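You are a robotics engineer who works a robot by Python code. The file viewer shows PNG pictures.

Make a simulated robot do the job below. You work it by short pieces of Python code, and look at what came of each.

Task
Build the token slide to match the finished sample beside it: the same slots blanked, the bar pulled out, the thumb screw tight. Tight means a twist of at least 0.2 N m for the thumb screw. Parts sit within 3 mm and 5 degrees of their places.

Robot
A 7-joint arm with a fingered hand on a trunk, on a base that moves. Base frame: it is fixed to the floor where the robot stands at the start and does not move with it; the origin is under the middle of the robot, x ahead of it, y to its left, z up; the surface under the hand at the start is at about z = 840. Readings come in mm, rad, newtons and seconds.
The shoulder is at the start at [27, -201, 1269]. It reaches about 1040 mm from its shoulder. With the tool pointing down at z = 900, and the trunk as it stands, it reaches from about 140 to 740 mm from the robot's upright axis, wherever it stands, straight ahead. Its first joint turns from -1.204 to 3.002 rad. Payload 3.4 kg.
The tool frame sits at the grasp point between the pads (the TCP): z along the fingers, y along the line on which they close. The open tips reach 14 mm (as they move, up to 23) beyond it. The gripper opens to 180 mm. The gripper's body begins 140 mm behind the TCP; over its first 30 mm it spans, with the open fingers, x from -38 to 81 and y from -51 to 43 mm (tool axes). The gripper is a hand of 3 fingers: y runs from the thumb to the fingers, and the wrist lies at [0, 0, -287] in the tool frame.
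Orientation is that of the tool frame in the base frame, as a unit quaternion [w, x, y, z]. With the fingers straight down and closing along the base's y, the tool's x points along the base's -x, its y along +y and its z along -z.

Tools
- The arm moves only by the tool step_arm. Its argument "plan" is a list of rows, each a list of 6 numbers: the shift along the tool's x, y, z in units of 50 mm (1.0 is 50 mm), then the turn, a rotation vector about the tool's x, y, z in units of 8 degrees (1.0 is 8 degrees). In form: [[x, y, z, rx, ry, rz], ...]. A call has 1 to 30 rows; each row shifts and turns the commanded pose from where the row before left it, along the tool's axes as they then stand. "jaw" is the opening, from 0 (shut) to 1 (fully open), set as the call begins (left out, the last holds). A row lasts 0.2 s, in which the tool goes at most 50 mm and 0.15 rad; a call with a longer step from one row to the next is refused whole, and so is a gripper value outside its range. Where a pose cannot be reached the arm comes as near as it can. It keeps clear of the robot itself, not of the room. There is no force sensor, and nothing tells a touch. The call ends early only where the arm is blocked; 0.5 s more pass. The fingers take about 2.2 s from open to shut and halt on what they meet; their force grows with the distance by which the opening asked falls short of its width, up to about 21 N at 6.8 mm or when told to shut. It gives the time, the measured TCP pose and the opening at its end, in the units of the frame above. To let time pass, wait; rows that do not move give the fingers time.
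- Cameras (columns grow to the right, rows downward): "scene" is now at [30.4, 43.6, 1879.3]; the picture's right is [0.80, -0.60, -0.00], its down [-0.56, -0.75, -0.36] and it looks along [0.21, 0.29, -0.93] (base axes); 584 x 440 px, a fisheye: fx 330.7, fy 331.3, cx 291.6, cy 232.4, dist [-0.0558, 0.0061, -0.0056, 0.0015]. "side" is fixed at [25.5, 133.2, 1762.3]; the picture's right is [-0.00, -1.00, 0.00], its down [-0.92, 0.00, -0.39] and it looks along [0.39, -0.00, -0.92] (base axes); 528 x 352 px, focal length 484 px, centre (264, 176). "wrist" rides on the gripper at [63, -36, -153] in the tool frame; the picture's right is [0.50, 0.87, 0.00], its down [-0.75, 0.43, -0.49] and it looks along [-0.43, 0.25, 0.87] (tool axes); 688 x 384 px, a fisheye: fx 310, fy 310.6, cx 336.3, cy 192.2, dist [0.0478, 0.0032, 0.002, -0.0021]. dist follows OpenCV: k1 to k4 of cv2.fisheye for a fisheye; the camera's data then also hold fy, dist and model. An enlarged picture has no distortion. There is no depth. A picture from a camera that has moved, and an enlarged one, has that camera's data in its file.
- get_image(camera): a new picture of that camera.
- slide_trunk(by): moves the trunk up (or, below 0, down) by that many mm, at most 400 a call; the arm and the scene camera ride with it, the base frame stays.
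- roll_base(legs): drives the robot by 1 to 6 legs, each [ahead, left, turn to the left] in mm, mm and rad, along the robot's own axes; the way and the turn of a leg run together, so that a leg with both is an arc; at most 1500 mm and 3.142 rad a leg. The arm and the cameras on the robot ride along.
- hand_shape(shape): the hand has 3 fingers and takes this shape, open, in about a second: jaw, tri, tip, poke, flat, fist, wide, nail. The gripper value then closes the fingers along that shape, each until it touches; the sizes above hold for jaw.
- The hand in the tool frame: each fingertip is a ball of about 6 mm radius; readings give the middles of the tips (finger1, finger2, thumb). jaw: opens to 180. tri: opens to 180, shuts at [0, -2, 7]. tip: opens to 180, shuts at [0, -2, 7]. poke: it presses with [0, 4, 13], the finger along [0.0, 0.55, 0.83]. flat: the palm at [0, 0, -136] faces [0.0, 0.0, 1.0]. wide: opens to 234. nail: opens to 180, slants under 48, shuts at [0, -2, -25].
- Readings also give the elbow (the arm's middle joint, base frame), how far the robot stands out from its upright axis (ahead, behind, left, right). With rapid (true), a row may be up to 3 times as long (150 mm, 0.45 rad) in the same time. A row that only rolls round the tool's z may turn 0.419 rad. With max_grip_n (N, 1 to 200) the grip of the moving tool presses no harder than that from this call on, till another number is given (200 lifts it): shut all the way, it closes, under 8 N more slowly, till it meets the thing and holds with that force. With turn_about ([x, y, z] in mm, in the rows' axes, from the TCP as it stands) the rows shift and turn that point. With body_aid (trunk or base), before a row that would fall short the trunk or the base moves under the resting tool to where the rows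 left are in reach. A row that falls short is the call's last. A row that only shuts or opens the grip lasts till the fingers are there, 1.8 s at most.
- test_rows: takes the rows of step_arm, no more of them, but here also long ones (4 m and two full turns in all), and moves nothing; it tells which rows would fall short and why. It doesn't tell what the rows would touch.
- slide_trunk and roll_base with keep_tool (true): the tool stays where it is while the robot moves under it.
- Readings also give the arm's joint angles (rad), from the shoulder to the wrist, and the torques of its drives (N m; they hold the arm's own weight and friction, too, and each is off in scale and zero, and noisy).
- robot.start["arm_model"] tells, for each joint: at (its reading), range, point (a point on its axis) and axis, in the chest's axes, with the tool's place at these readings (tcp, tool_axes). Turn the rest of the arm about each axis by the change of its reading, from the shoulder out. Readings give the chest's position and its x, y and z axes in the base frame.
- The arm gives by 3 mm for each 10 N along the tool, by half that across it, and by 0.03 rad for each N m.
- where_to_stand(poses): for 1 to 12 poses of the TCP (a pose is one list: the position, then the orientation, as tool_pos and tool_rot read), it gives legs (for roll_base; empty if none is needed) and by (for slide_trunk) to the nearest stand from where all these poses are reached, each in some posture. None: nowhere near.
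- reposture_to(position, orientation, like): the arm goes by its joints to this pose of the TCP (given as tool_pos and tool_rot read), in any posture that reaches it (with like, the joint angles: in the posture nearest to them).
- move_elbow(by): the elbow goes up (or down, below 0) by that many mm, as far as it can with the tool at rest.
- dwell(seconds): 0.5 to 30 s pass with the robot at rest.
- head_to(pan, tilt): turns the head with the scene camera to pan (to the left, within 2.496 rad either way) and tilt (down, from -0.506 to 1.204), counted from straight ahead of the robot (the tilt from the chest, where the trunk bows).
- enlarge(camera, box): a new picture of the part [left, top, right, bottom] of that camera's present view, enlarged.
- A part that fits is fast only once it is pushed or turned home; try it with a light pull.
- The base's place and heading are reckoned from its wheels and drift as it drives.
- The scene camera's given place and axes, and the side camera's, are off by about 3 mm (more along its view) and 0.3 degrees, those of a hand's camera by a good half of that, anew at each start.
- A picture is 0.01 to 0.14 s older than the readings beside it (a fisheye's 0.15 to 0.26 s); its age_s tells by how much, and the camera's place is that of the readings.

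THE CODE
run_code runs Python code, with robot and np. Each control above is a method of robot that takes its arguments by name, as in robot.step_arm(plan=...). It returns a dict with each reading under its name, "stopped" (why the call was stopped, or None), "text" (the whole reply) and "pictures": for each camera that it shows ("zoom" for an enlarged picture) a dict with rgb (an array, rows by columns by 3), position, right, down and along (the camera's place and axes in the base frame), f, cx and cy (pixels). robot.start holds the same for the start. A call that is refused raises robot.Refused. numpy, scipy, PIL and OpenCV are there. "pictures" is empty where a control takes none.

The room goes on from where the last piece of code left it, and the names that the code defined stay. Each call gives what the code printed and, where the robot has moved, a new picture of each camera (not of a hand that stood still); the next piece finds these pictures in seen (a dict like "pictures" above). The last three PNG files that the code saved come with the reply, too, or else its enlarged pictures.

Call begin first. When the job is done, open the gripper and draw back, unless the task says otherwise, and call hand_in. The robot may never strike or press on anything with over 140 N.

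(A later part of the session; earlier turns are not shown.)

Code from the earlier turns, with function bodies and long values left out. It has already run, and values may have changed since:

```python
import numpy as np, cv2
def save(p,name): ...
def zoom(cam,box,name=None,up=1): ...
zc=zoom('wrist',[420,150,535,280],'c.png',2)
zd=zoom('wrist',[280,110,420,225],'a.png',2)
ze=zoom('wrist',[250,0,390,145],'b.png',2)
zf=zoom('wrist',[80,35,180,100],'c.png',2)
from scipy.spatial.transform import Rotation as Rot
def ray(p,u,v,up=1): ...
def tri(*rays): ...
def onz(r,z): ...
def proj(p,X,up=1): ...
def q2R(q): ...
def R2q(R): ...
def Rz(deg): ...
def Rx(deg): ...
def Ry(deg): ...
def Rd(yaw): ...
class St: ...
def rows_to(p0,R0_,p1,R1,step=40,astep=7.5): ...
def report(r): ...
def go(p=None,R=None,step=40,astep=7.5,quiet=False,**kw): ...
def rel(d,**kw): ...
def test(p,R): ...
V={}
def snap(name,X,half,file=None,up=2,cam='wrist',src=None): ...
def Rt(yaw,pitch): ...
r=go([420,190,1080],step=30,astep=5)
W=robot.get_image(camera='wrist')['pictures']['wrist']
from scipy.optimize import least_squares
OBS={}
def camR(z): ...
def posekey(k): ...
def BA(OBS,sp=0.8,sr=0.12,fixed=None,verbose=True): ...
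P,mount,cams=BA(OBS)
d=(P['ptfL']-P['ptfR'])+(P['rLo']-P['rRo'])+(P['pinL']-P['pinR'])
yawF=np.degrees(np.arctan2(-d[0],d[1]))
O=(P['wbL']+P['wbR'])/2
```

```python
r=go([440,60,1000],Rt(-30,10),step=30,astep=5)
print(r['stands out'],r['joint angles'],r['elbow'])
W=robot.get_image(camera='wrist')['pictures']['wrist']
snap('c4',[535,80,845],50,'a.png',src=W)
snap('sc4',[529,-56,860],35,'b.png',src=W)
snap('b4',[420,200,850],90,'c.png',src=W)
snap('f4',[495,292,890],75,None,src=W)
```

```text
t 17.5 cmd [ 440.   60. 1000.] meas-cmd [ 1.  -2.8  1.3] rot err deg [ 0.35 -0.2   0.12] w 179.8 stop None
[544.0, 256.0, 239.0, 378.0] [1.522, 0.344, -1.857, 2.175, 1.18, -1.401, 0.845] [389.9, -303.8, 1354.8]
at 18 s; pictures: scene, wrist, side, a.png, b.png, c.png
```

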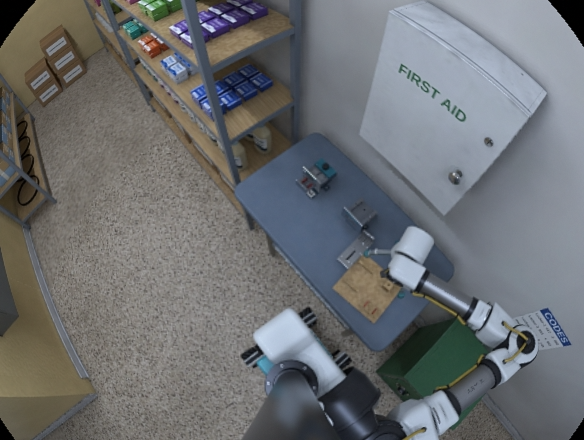

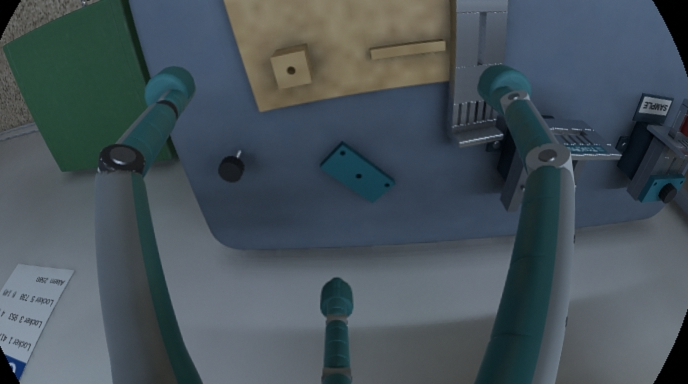

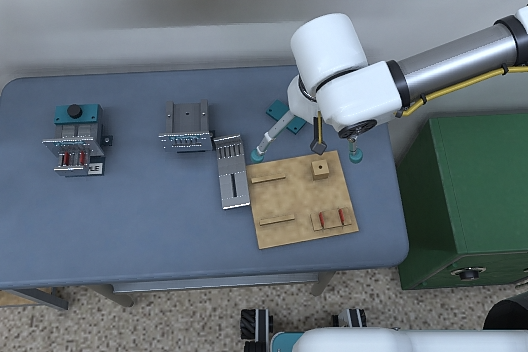

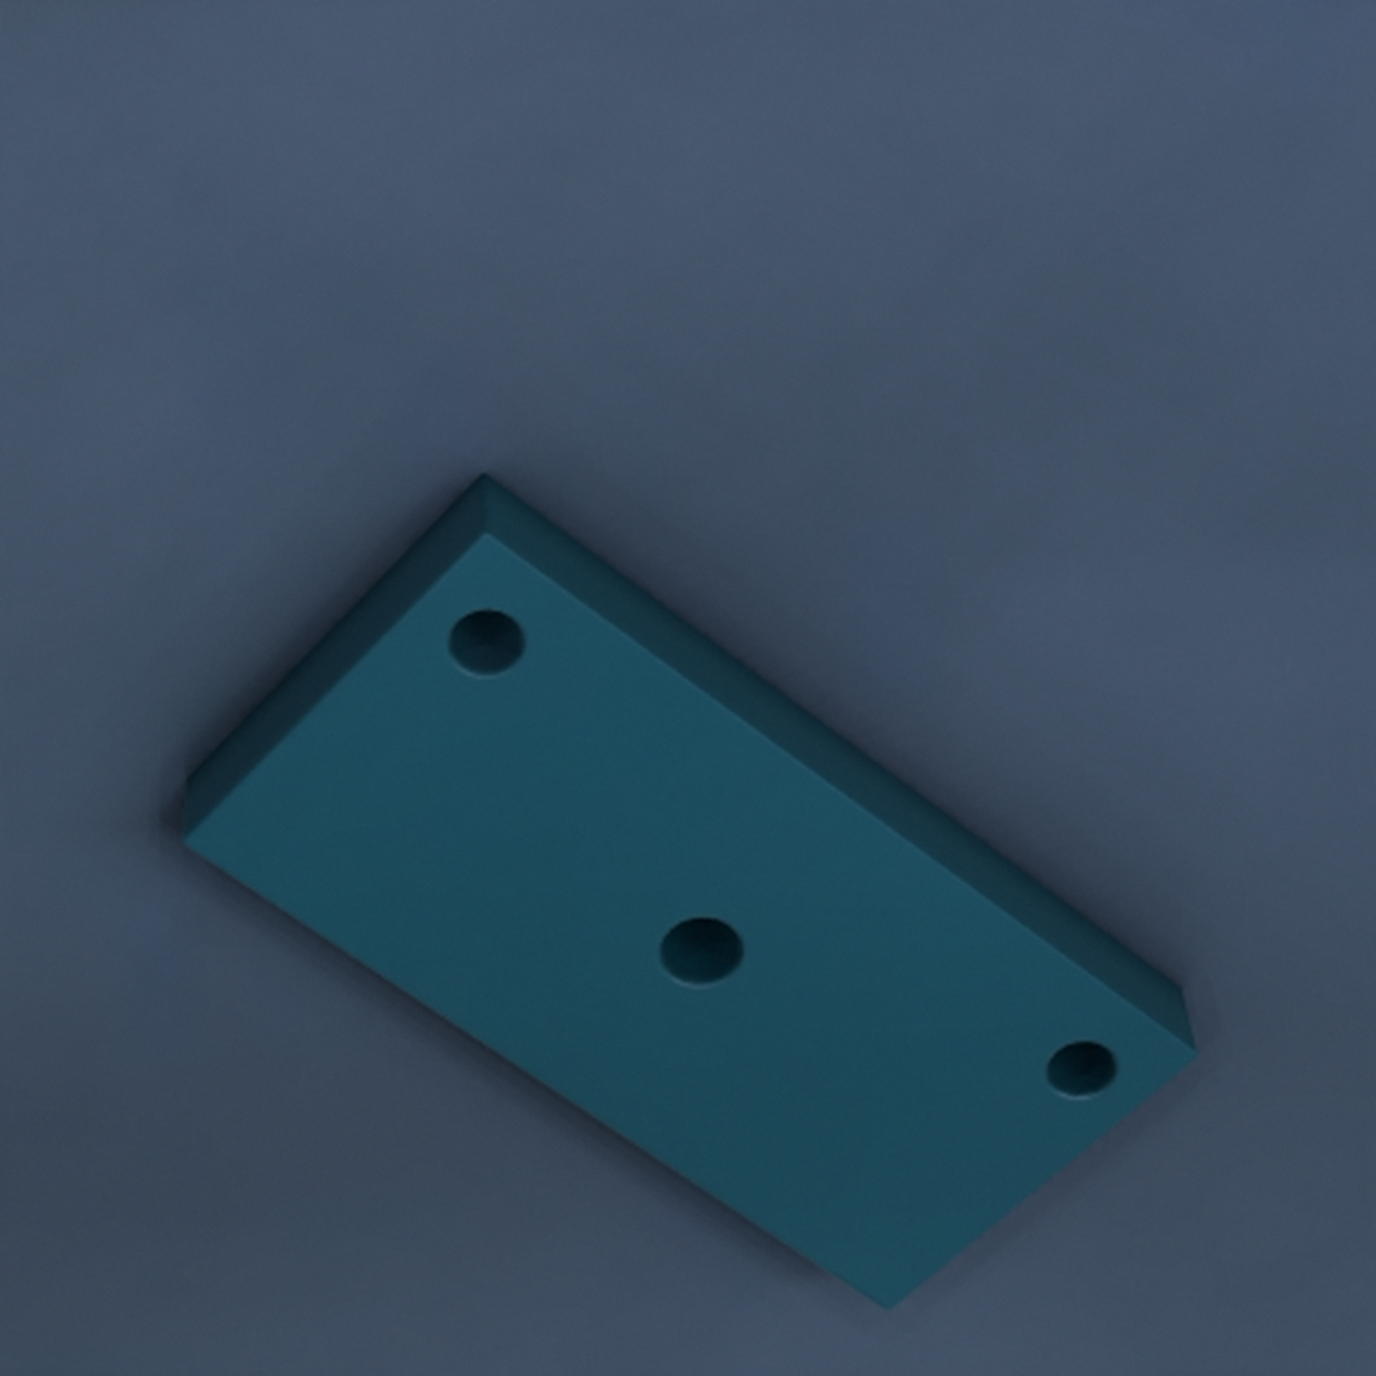

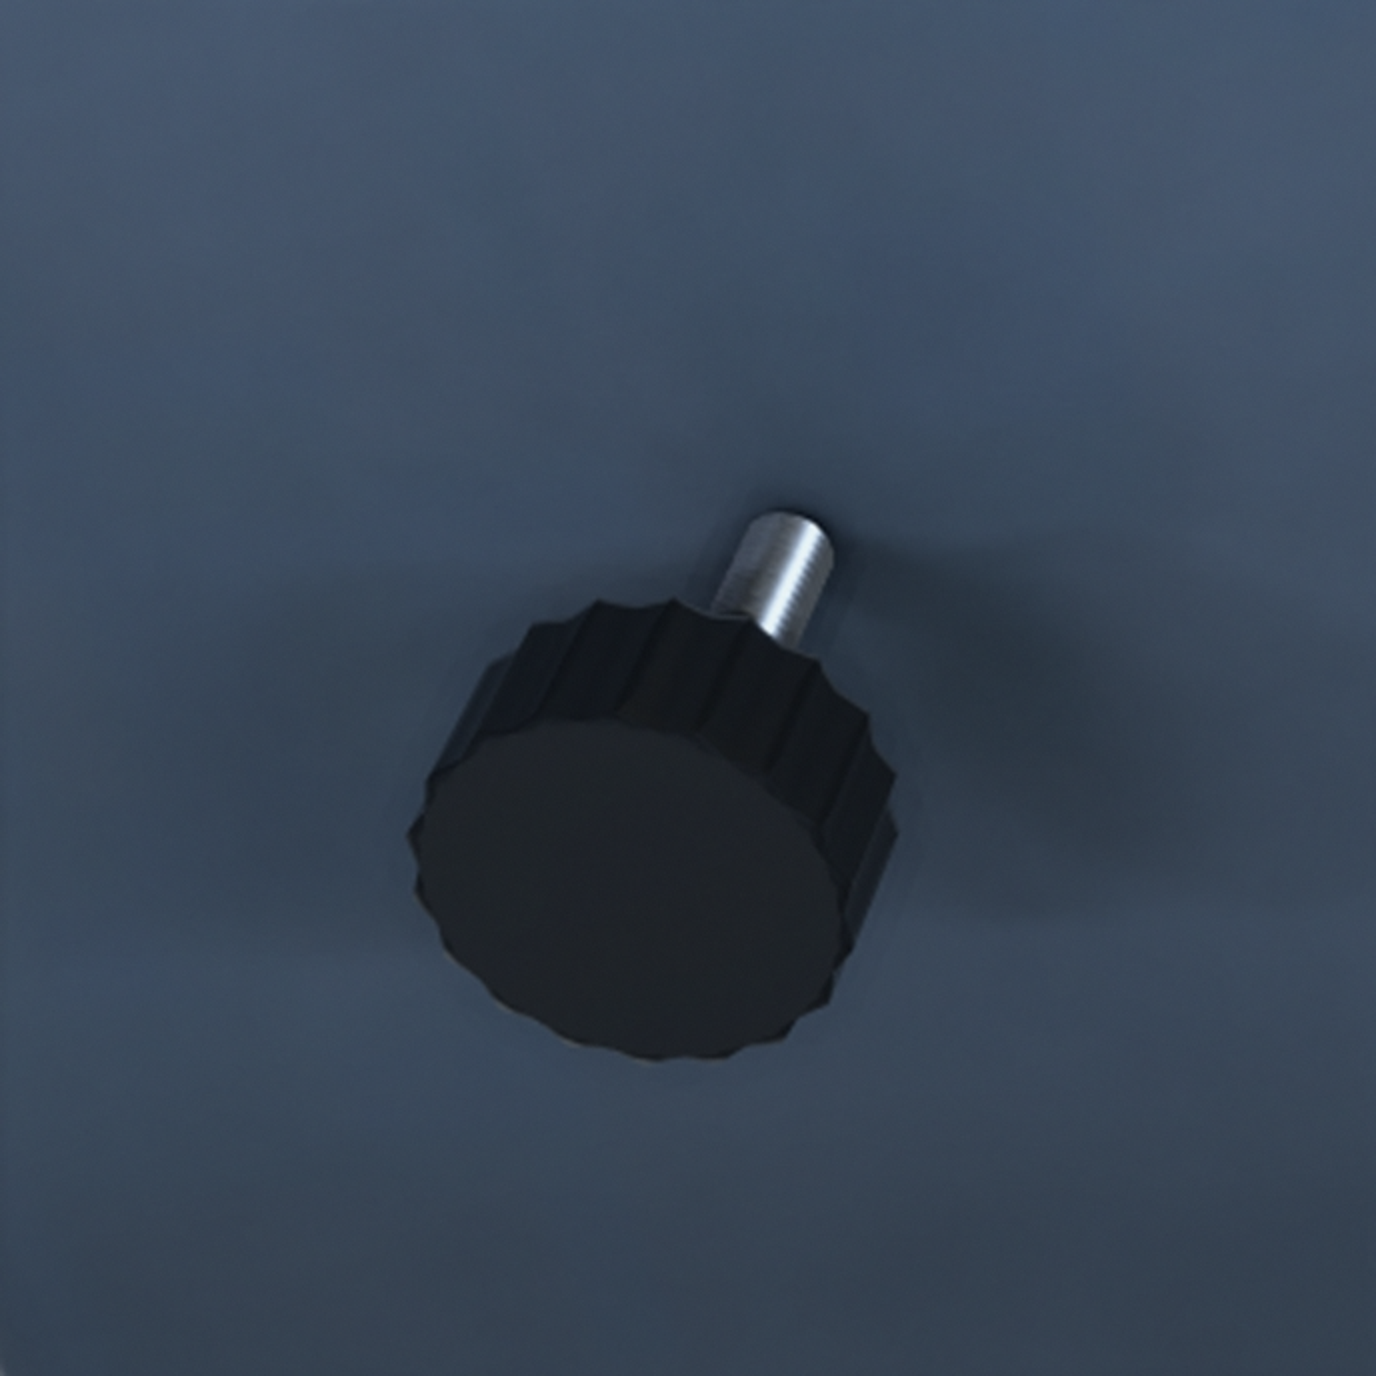

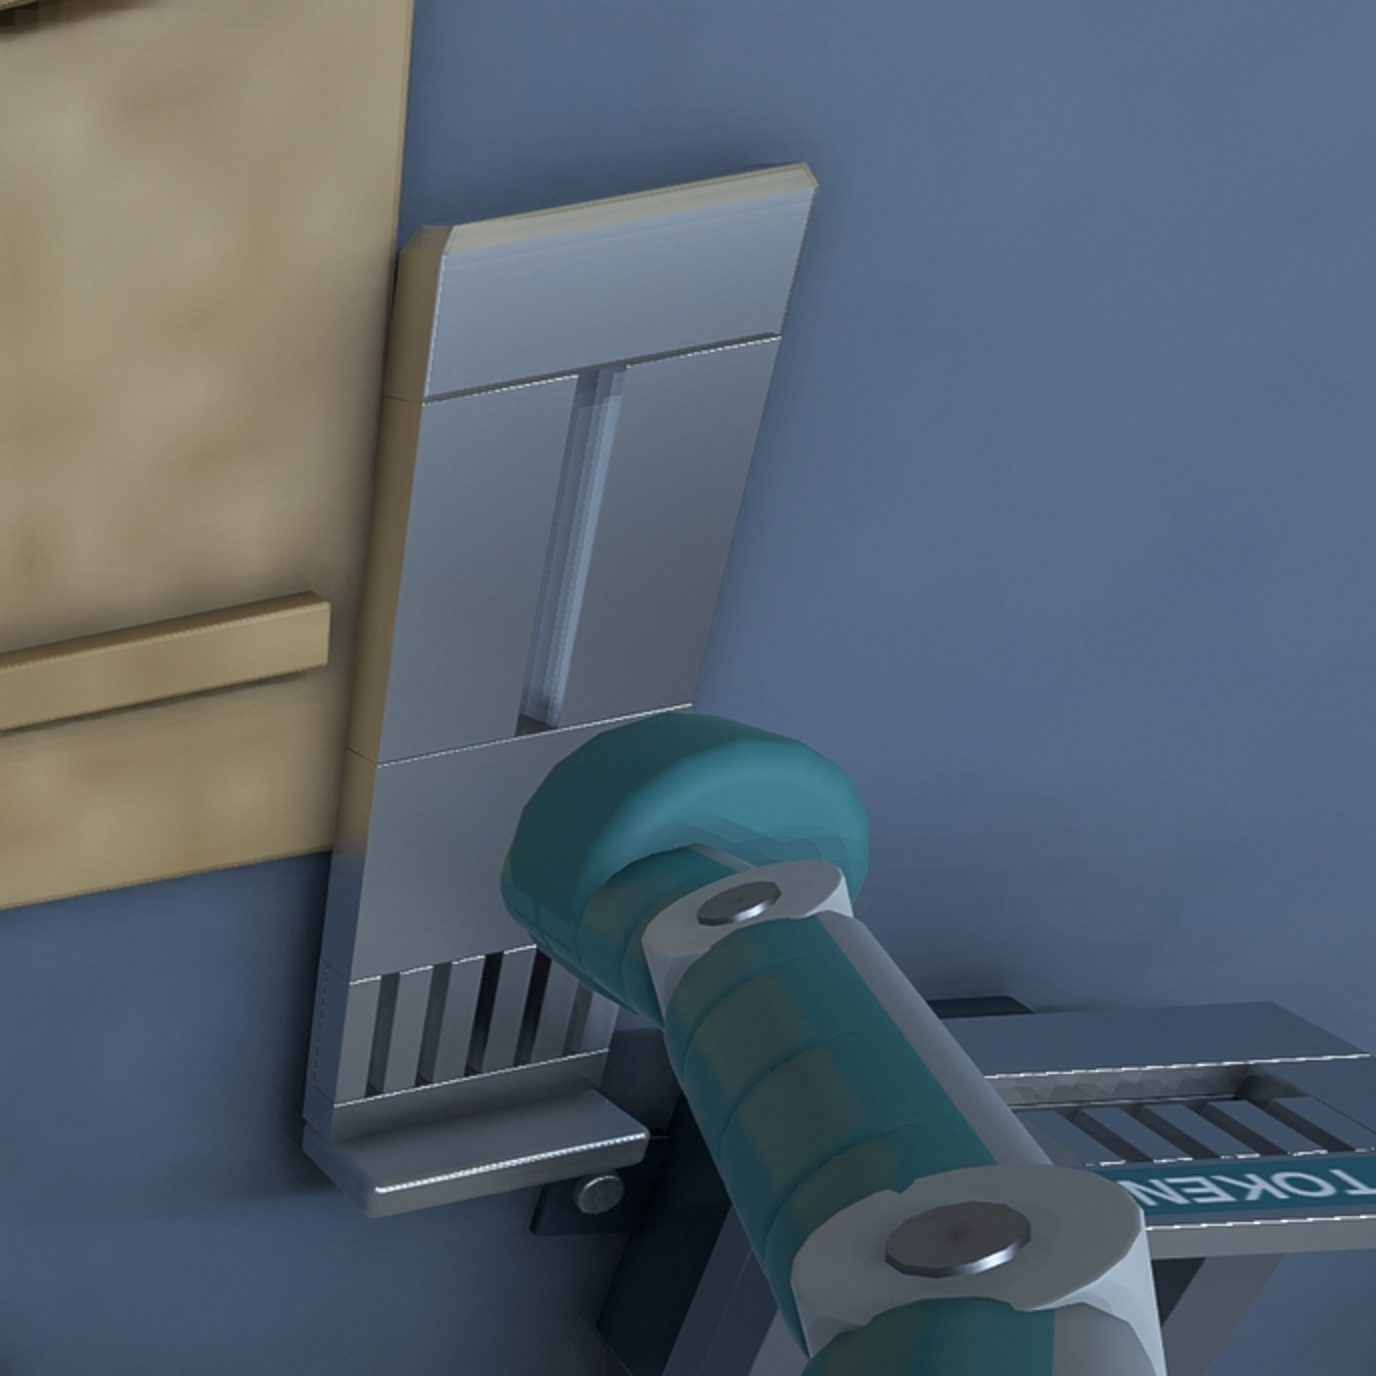

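```python
r=go([400,170,1000],Rd(-120),step=30,astep=7)
print(r['stands out'],r['joint angles'],r['elbow'])
W=robot.get_image(camera='wrist')['pictures']['wrist']
snap('c5',[535,85,845],45,'a.png',src=W)
snap('k5',[325,10,860],40,'b.png',src=W)
snap('b5',[420,200,850],92,'c.png',src=W)
snap('sc5',[529,-56,860],30,None,src=W)
```

```text
t 20.6 cmd [ 400.  170. 1000.] meas-cmd [-0.3  0.9 -0.4] rot err deg [-0.21  0.14 -0.25] w 179.8 stop None
[493.0, 256.0, 271.0, 272.0] [1.363, 0.07, -1.634, 1.904, 1.349, -1.573, 2.368] [398.9, -195.8, 1298.6]
at 21 s; pictures: scene, wrist, side, a.png, b.png, c.png
```

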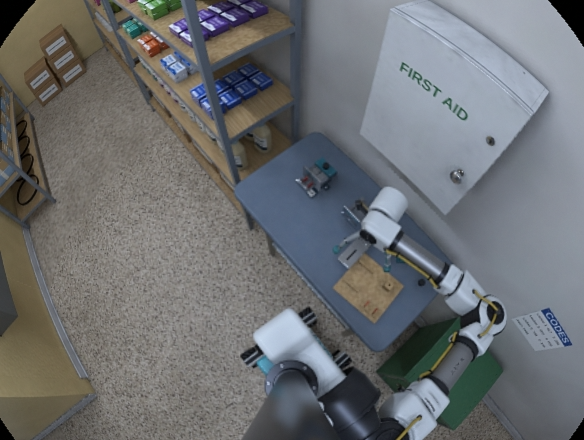

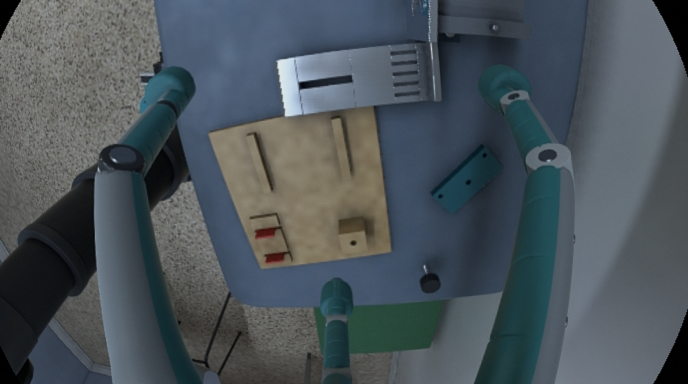

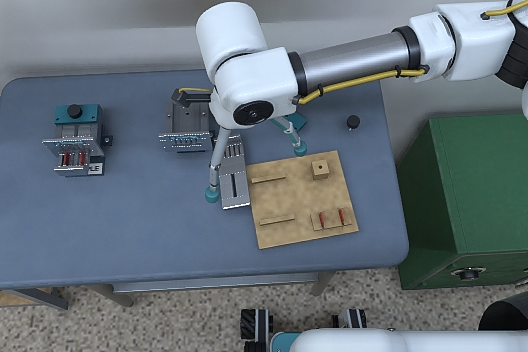

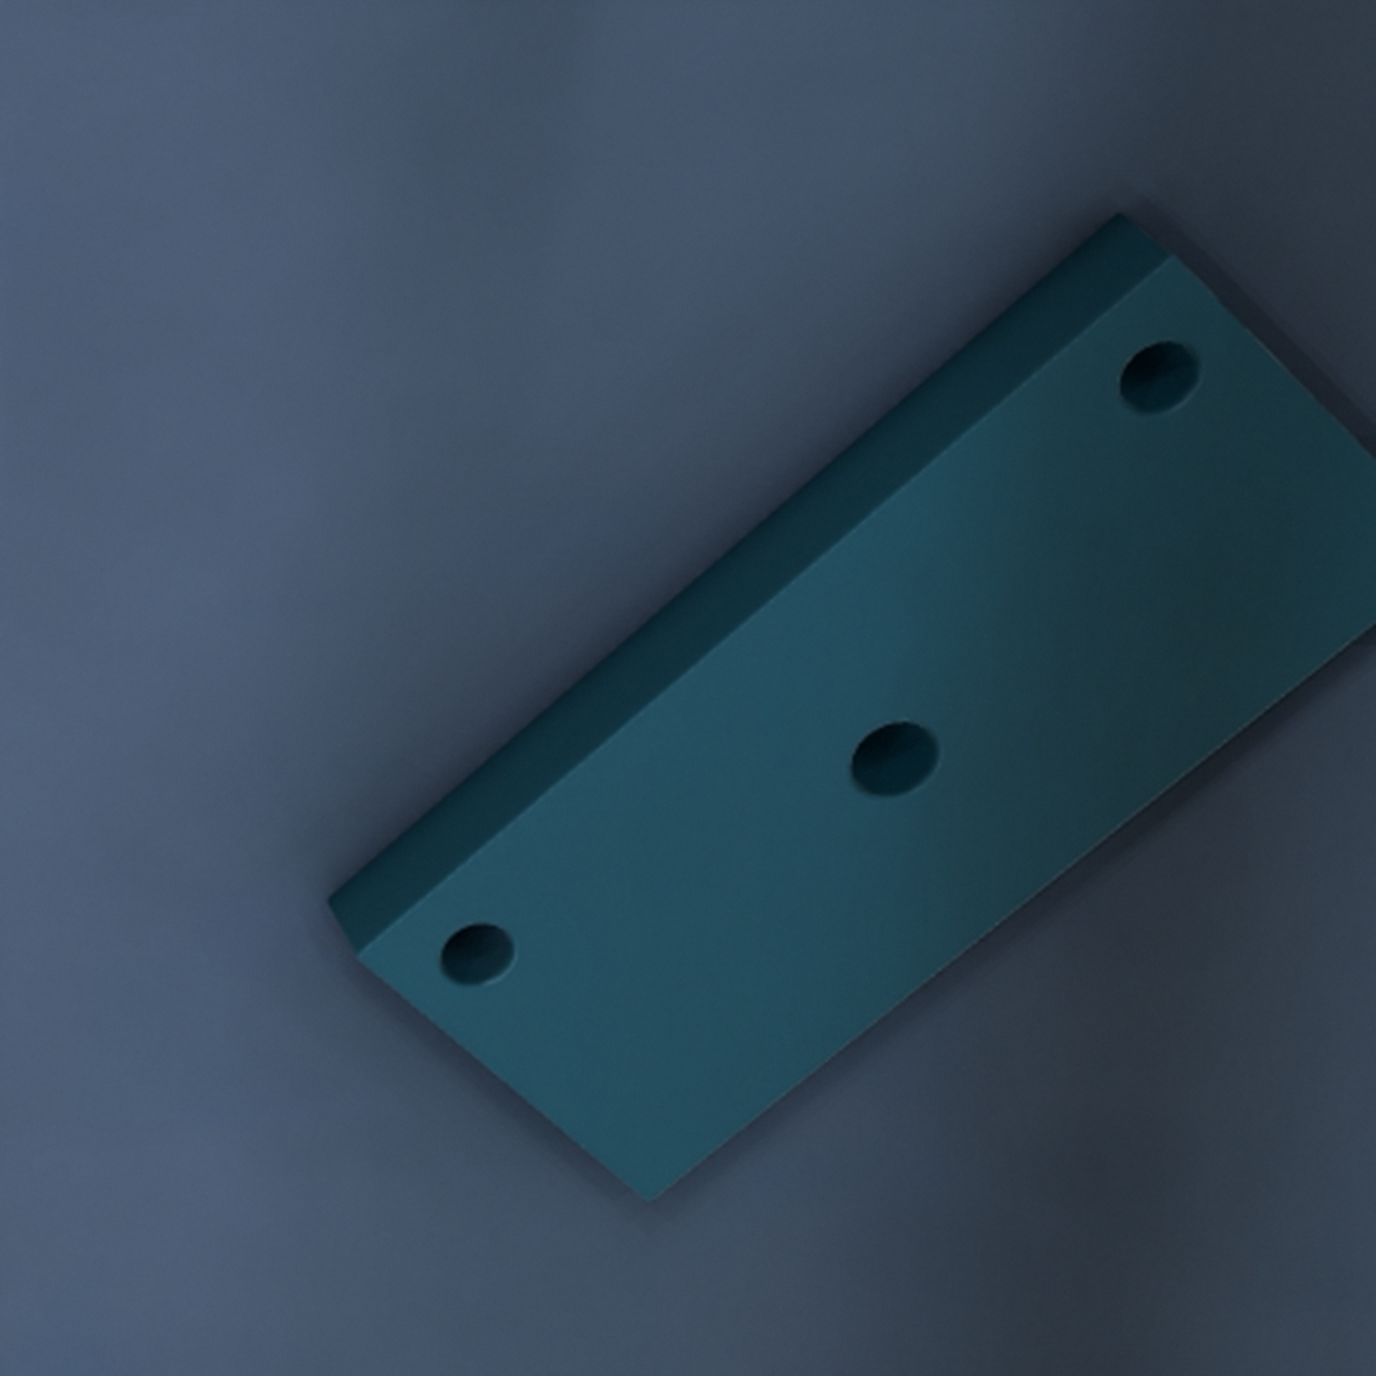

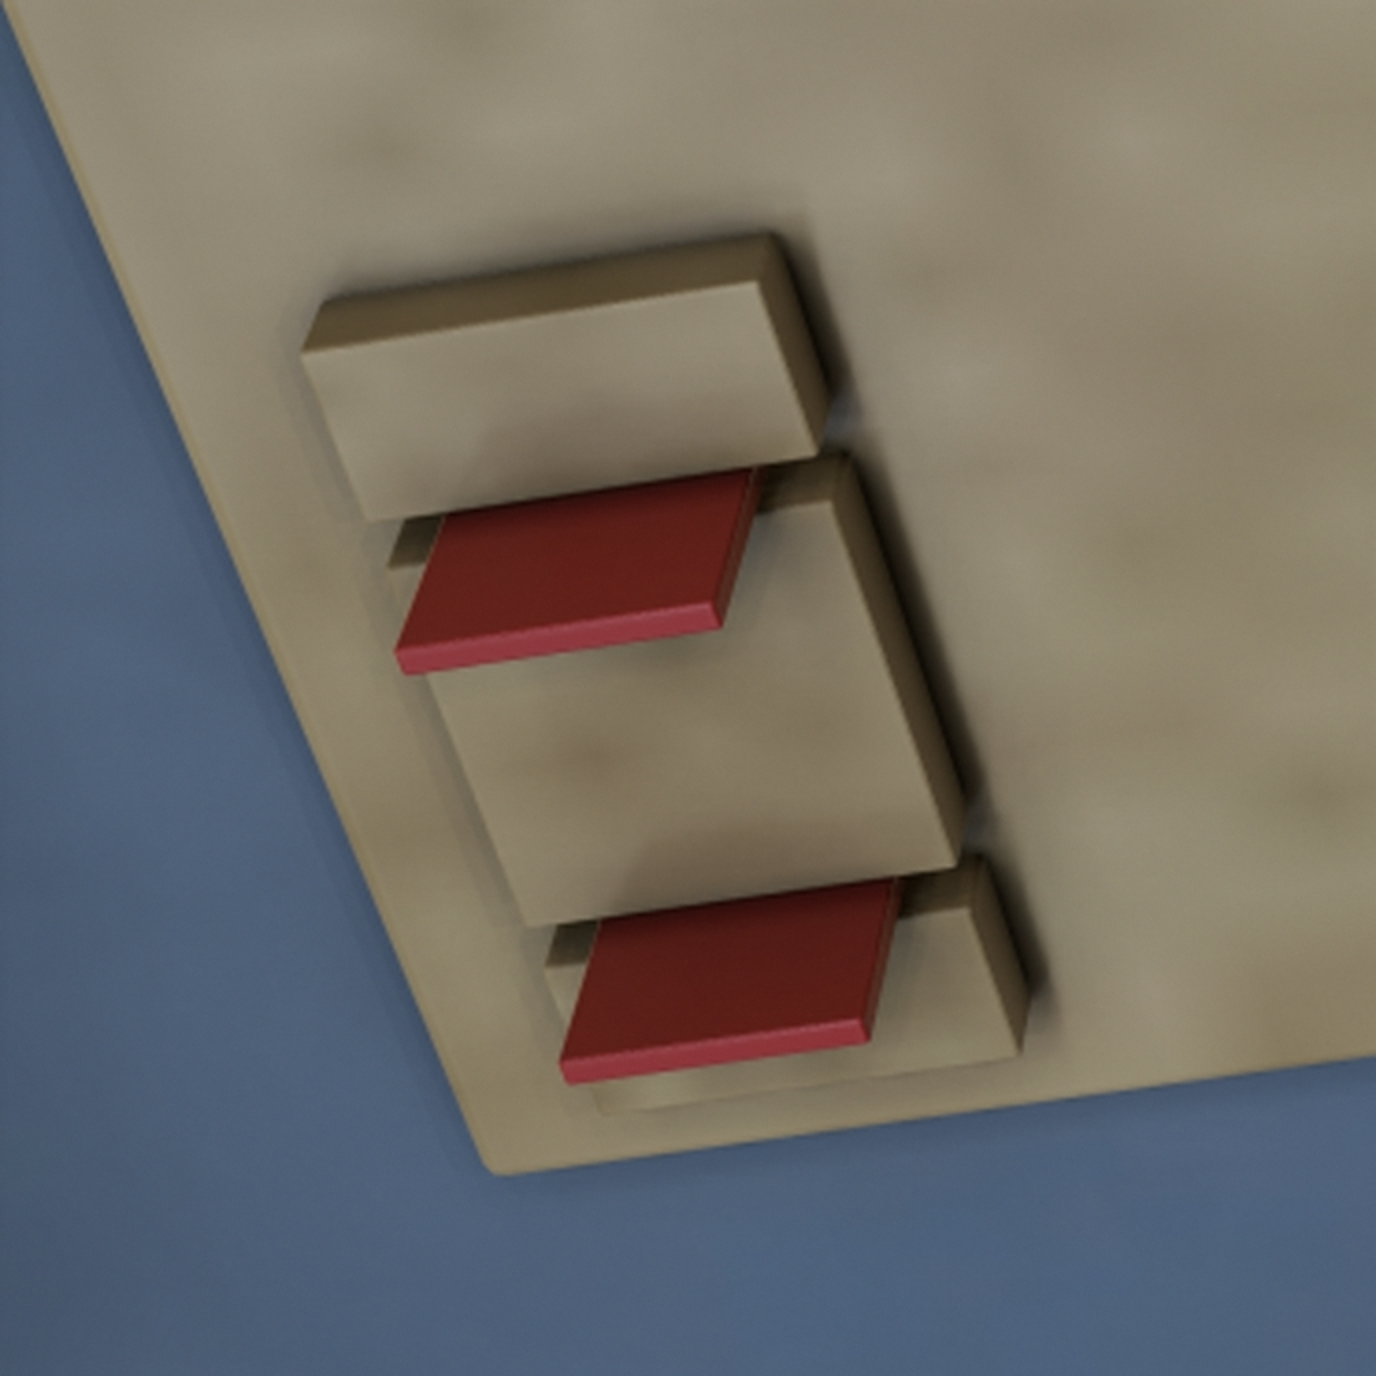

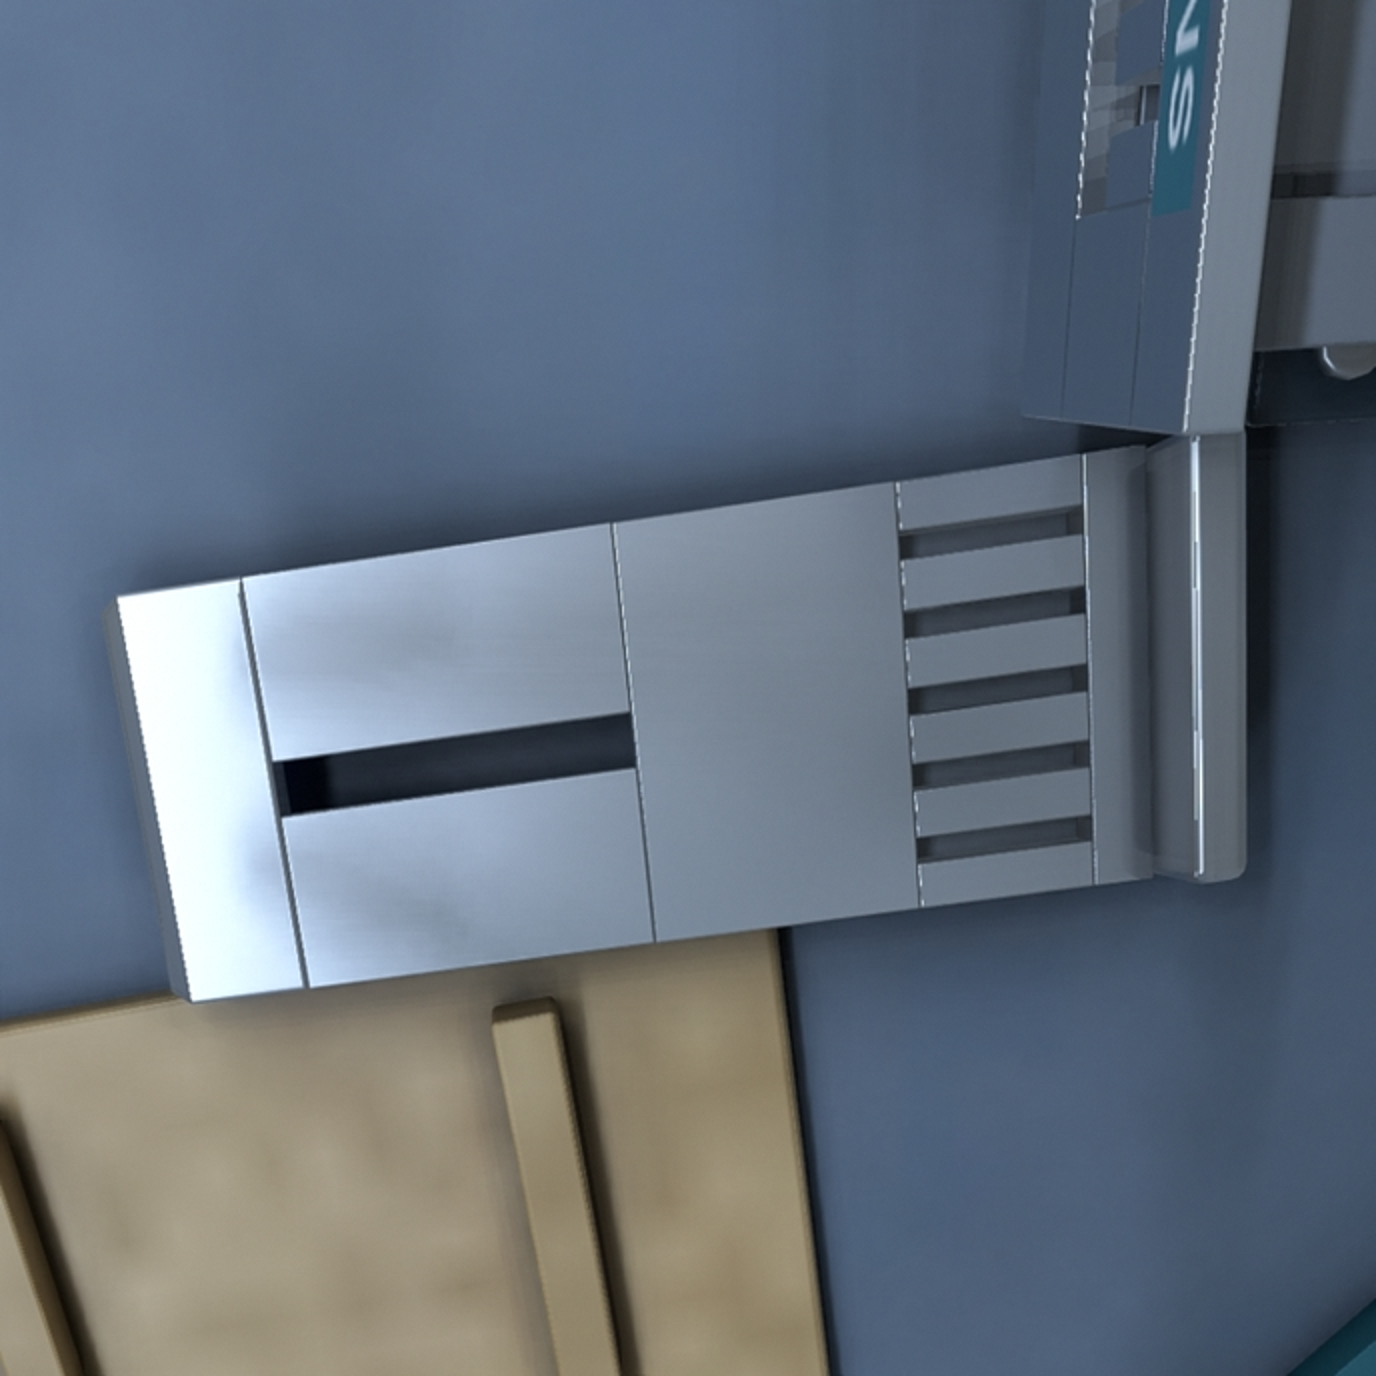

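```python
r=go([400,170,1000],Rd(-30),step=30,astep=7.5,quiet=True)
r=go([350,110,990],Rd(60),step=30,astep=7.5)
print(r['stands out'],r['joint angles'],r['elbow'])
W=robot.get_image(camera='wrist')['pictures']['wrist']
snap('k6',[325,10,860],45,'a.png',src=W)
snap('b6',[420,200,850],85,'b.png',src=W)
snap('c6',[545,85,845],45,'c.png',src=W)
snap('f6',[495,292,890],65,None,src=W)
```

```text
t 26.3 cmd [350. 110. 990.] meas-cmd [ 0.  -0.4 -0.6] rot err deg [-0.03 -0.41  0.  ] w 179.8 stop None
[479.0, 256.0, 239.0, 325.0] [1.503, 0.197, -1.812, 2.175, 1.361, -1.408, -0.614] [403.3, -245.5, 1343.5]
at 26 s; pictures: scene, wrist, side, a.png, b.png, c.png
```

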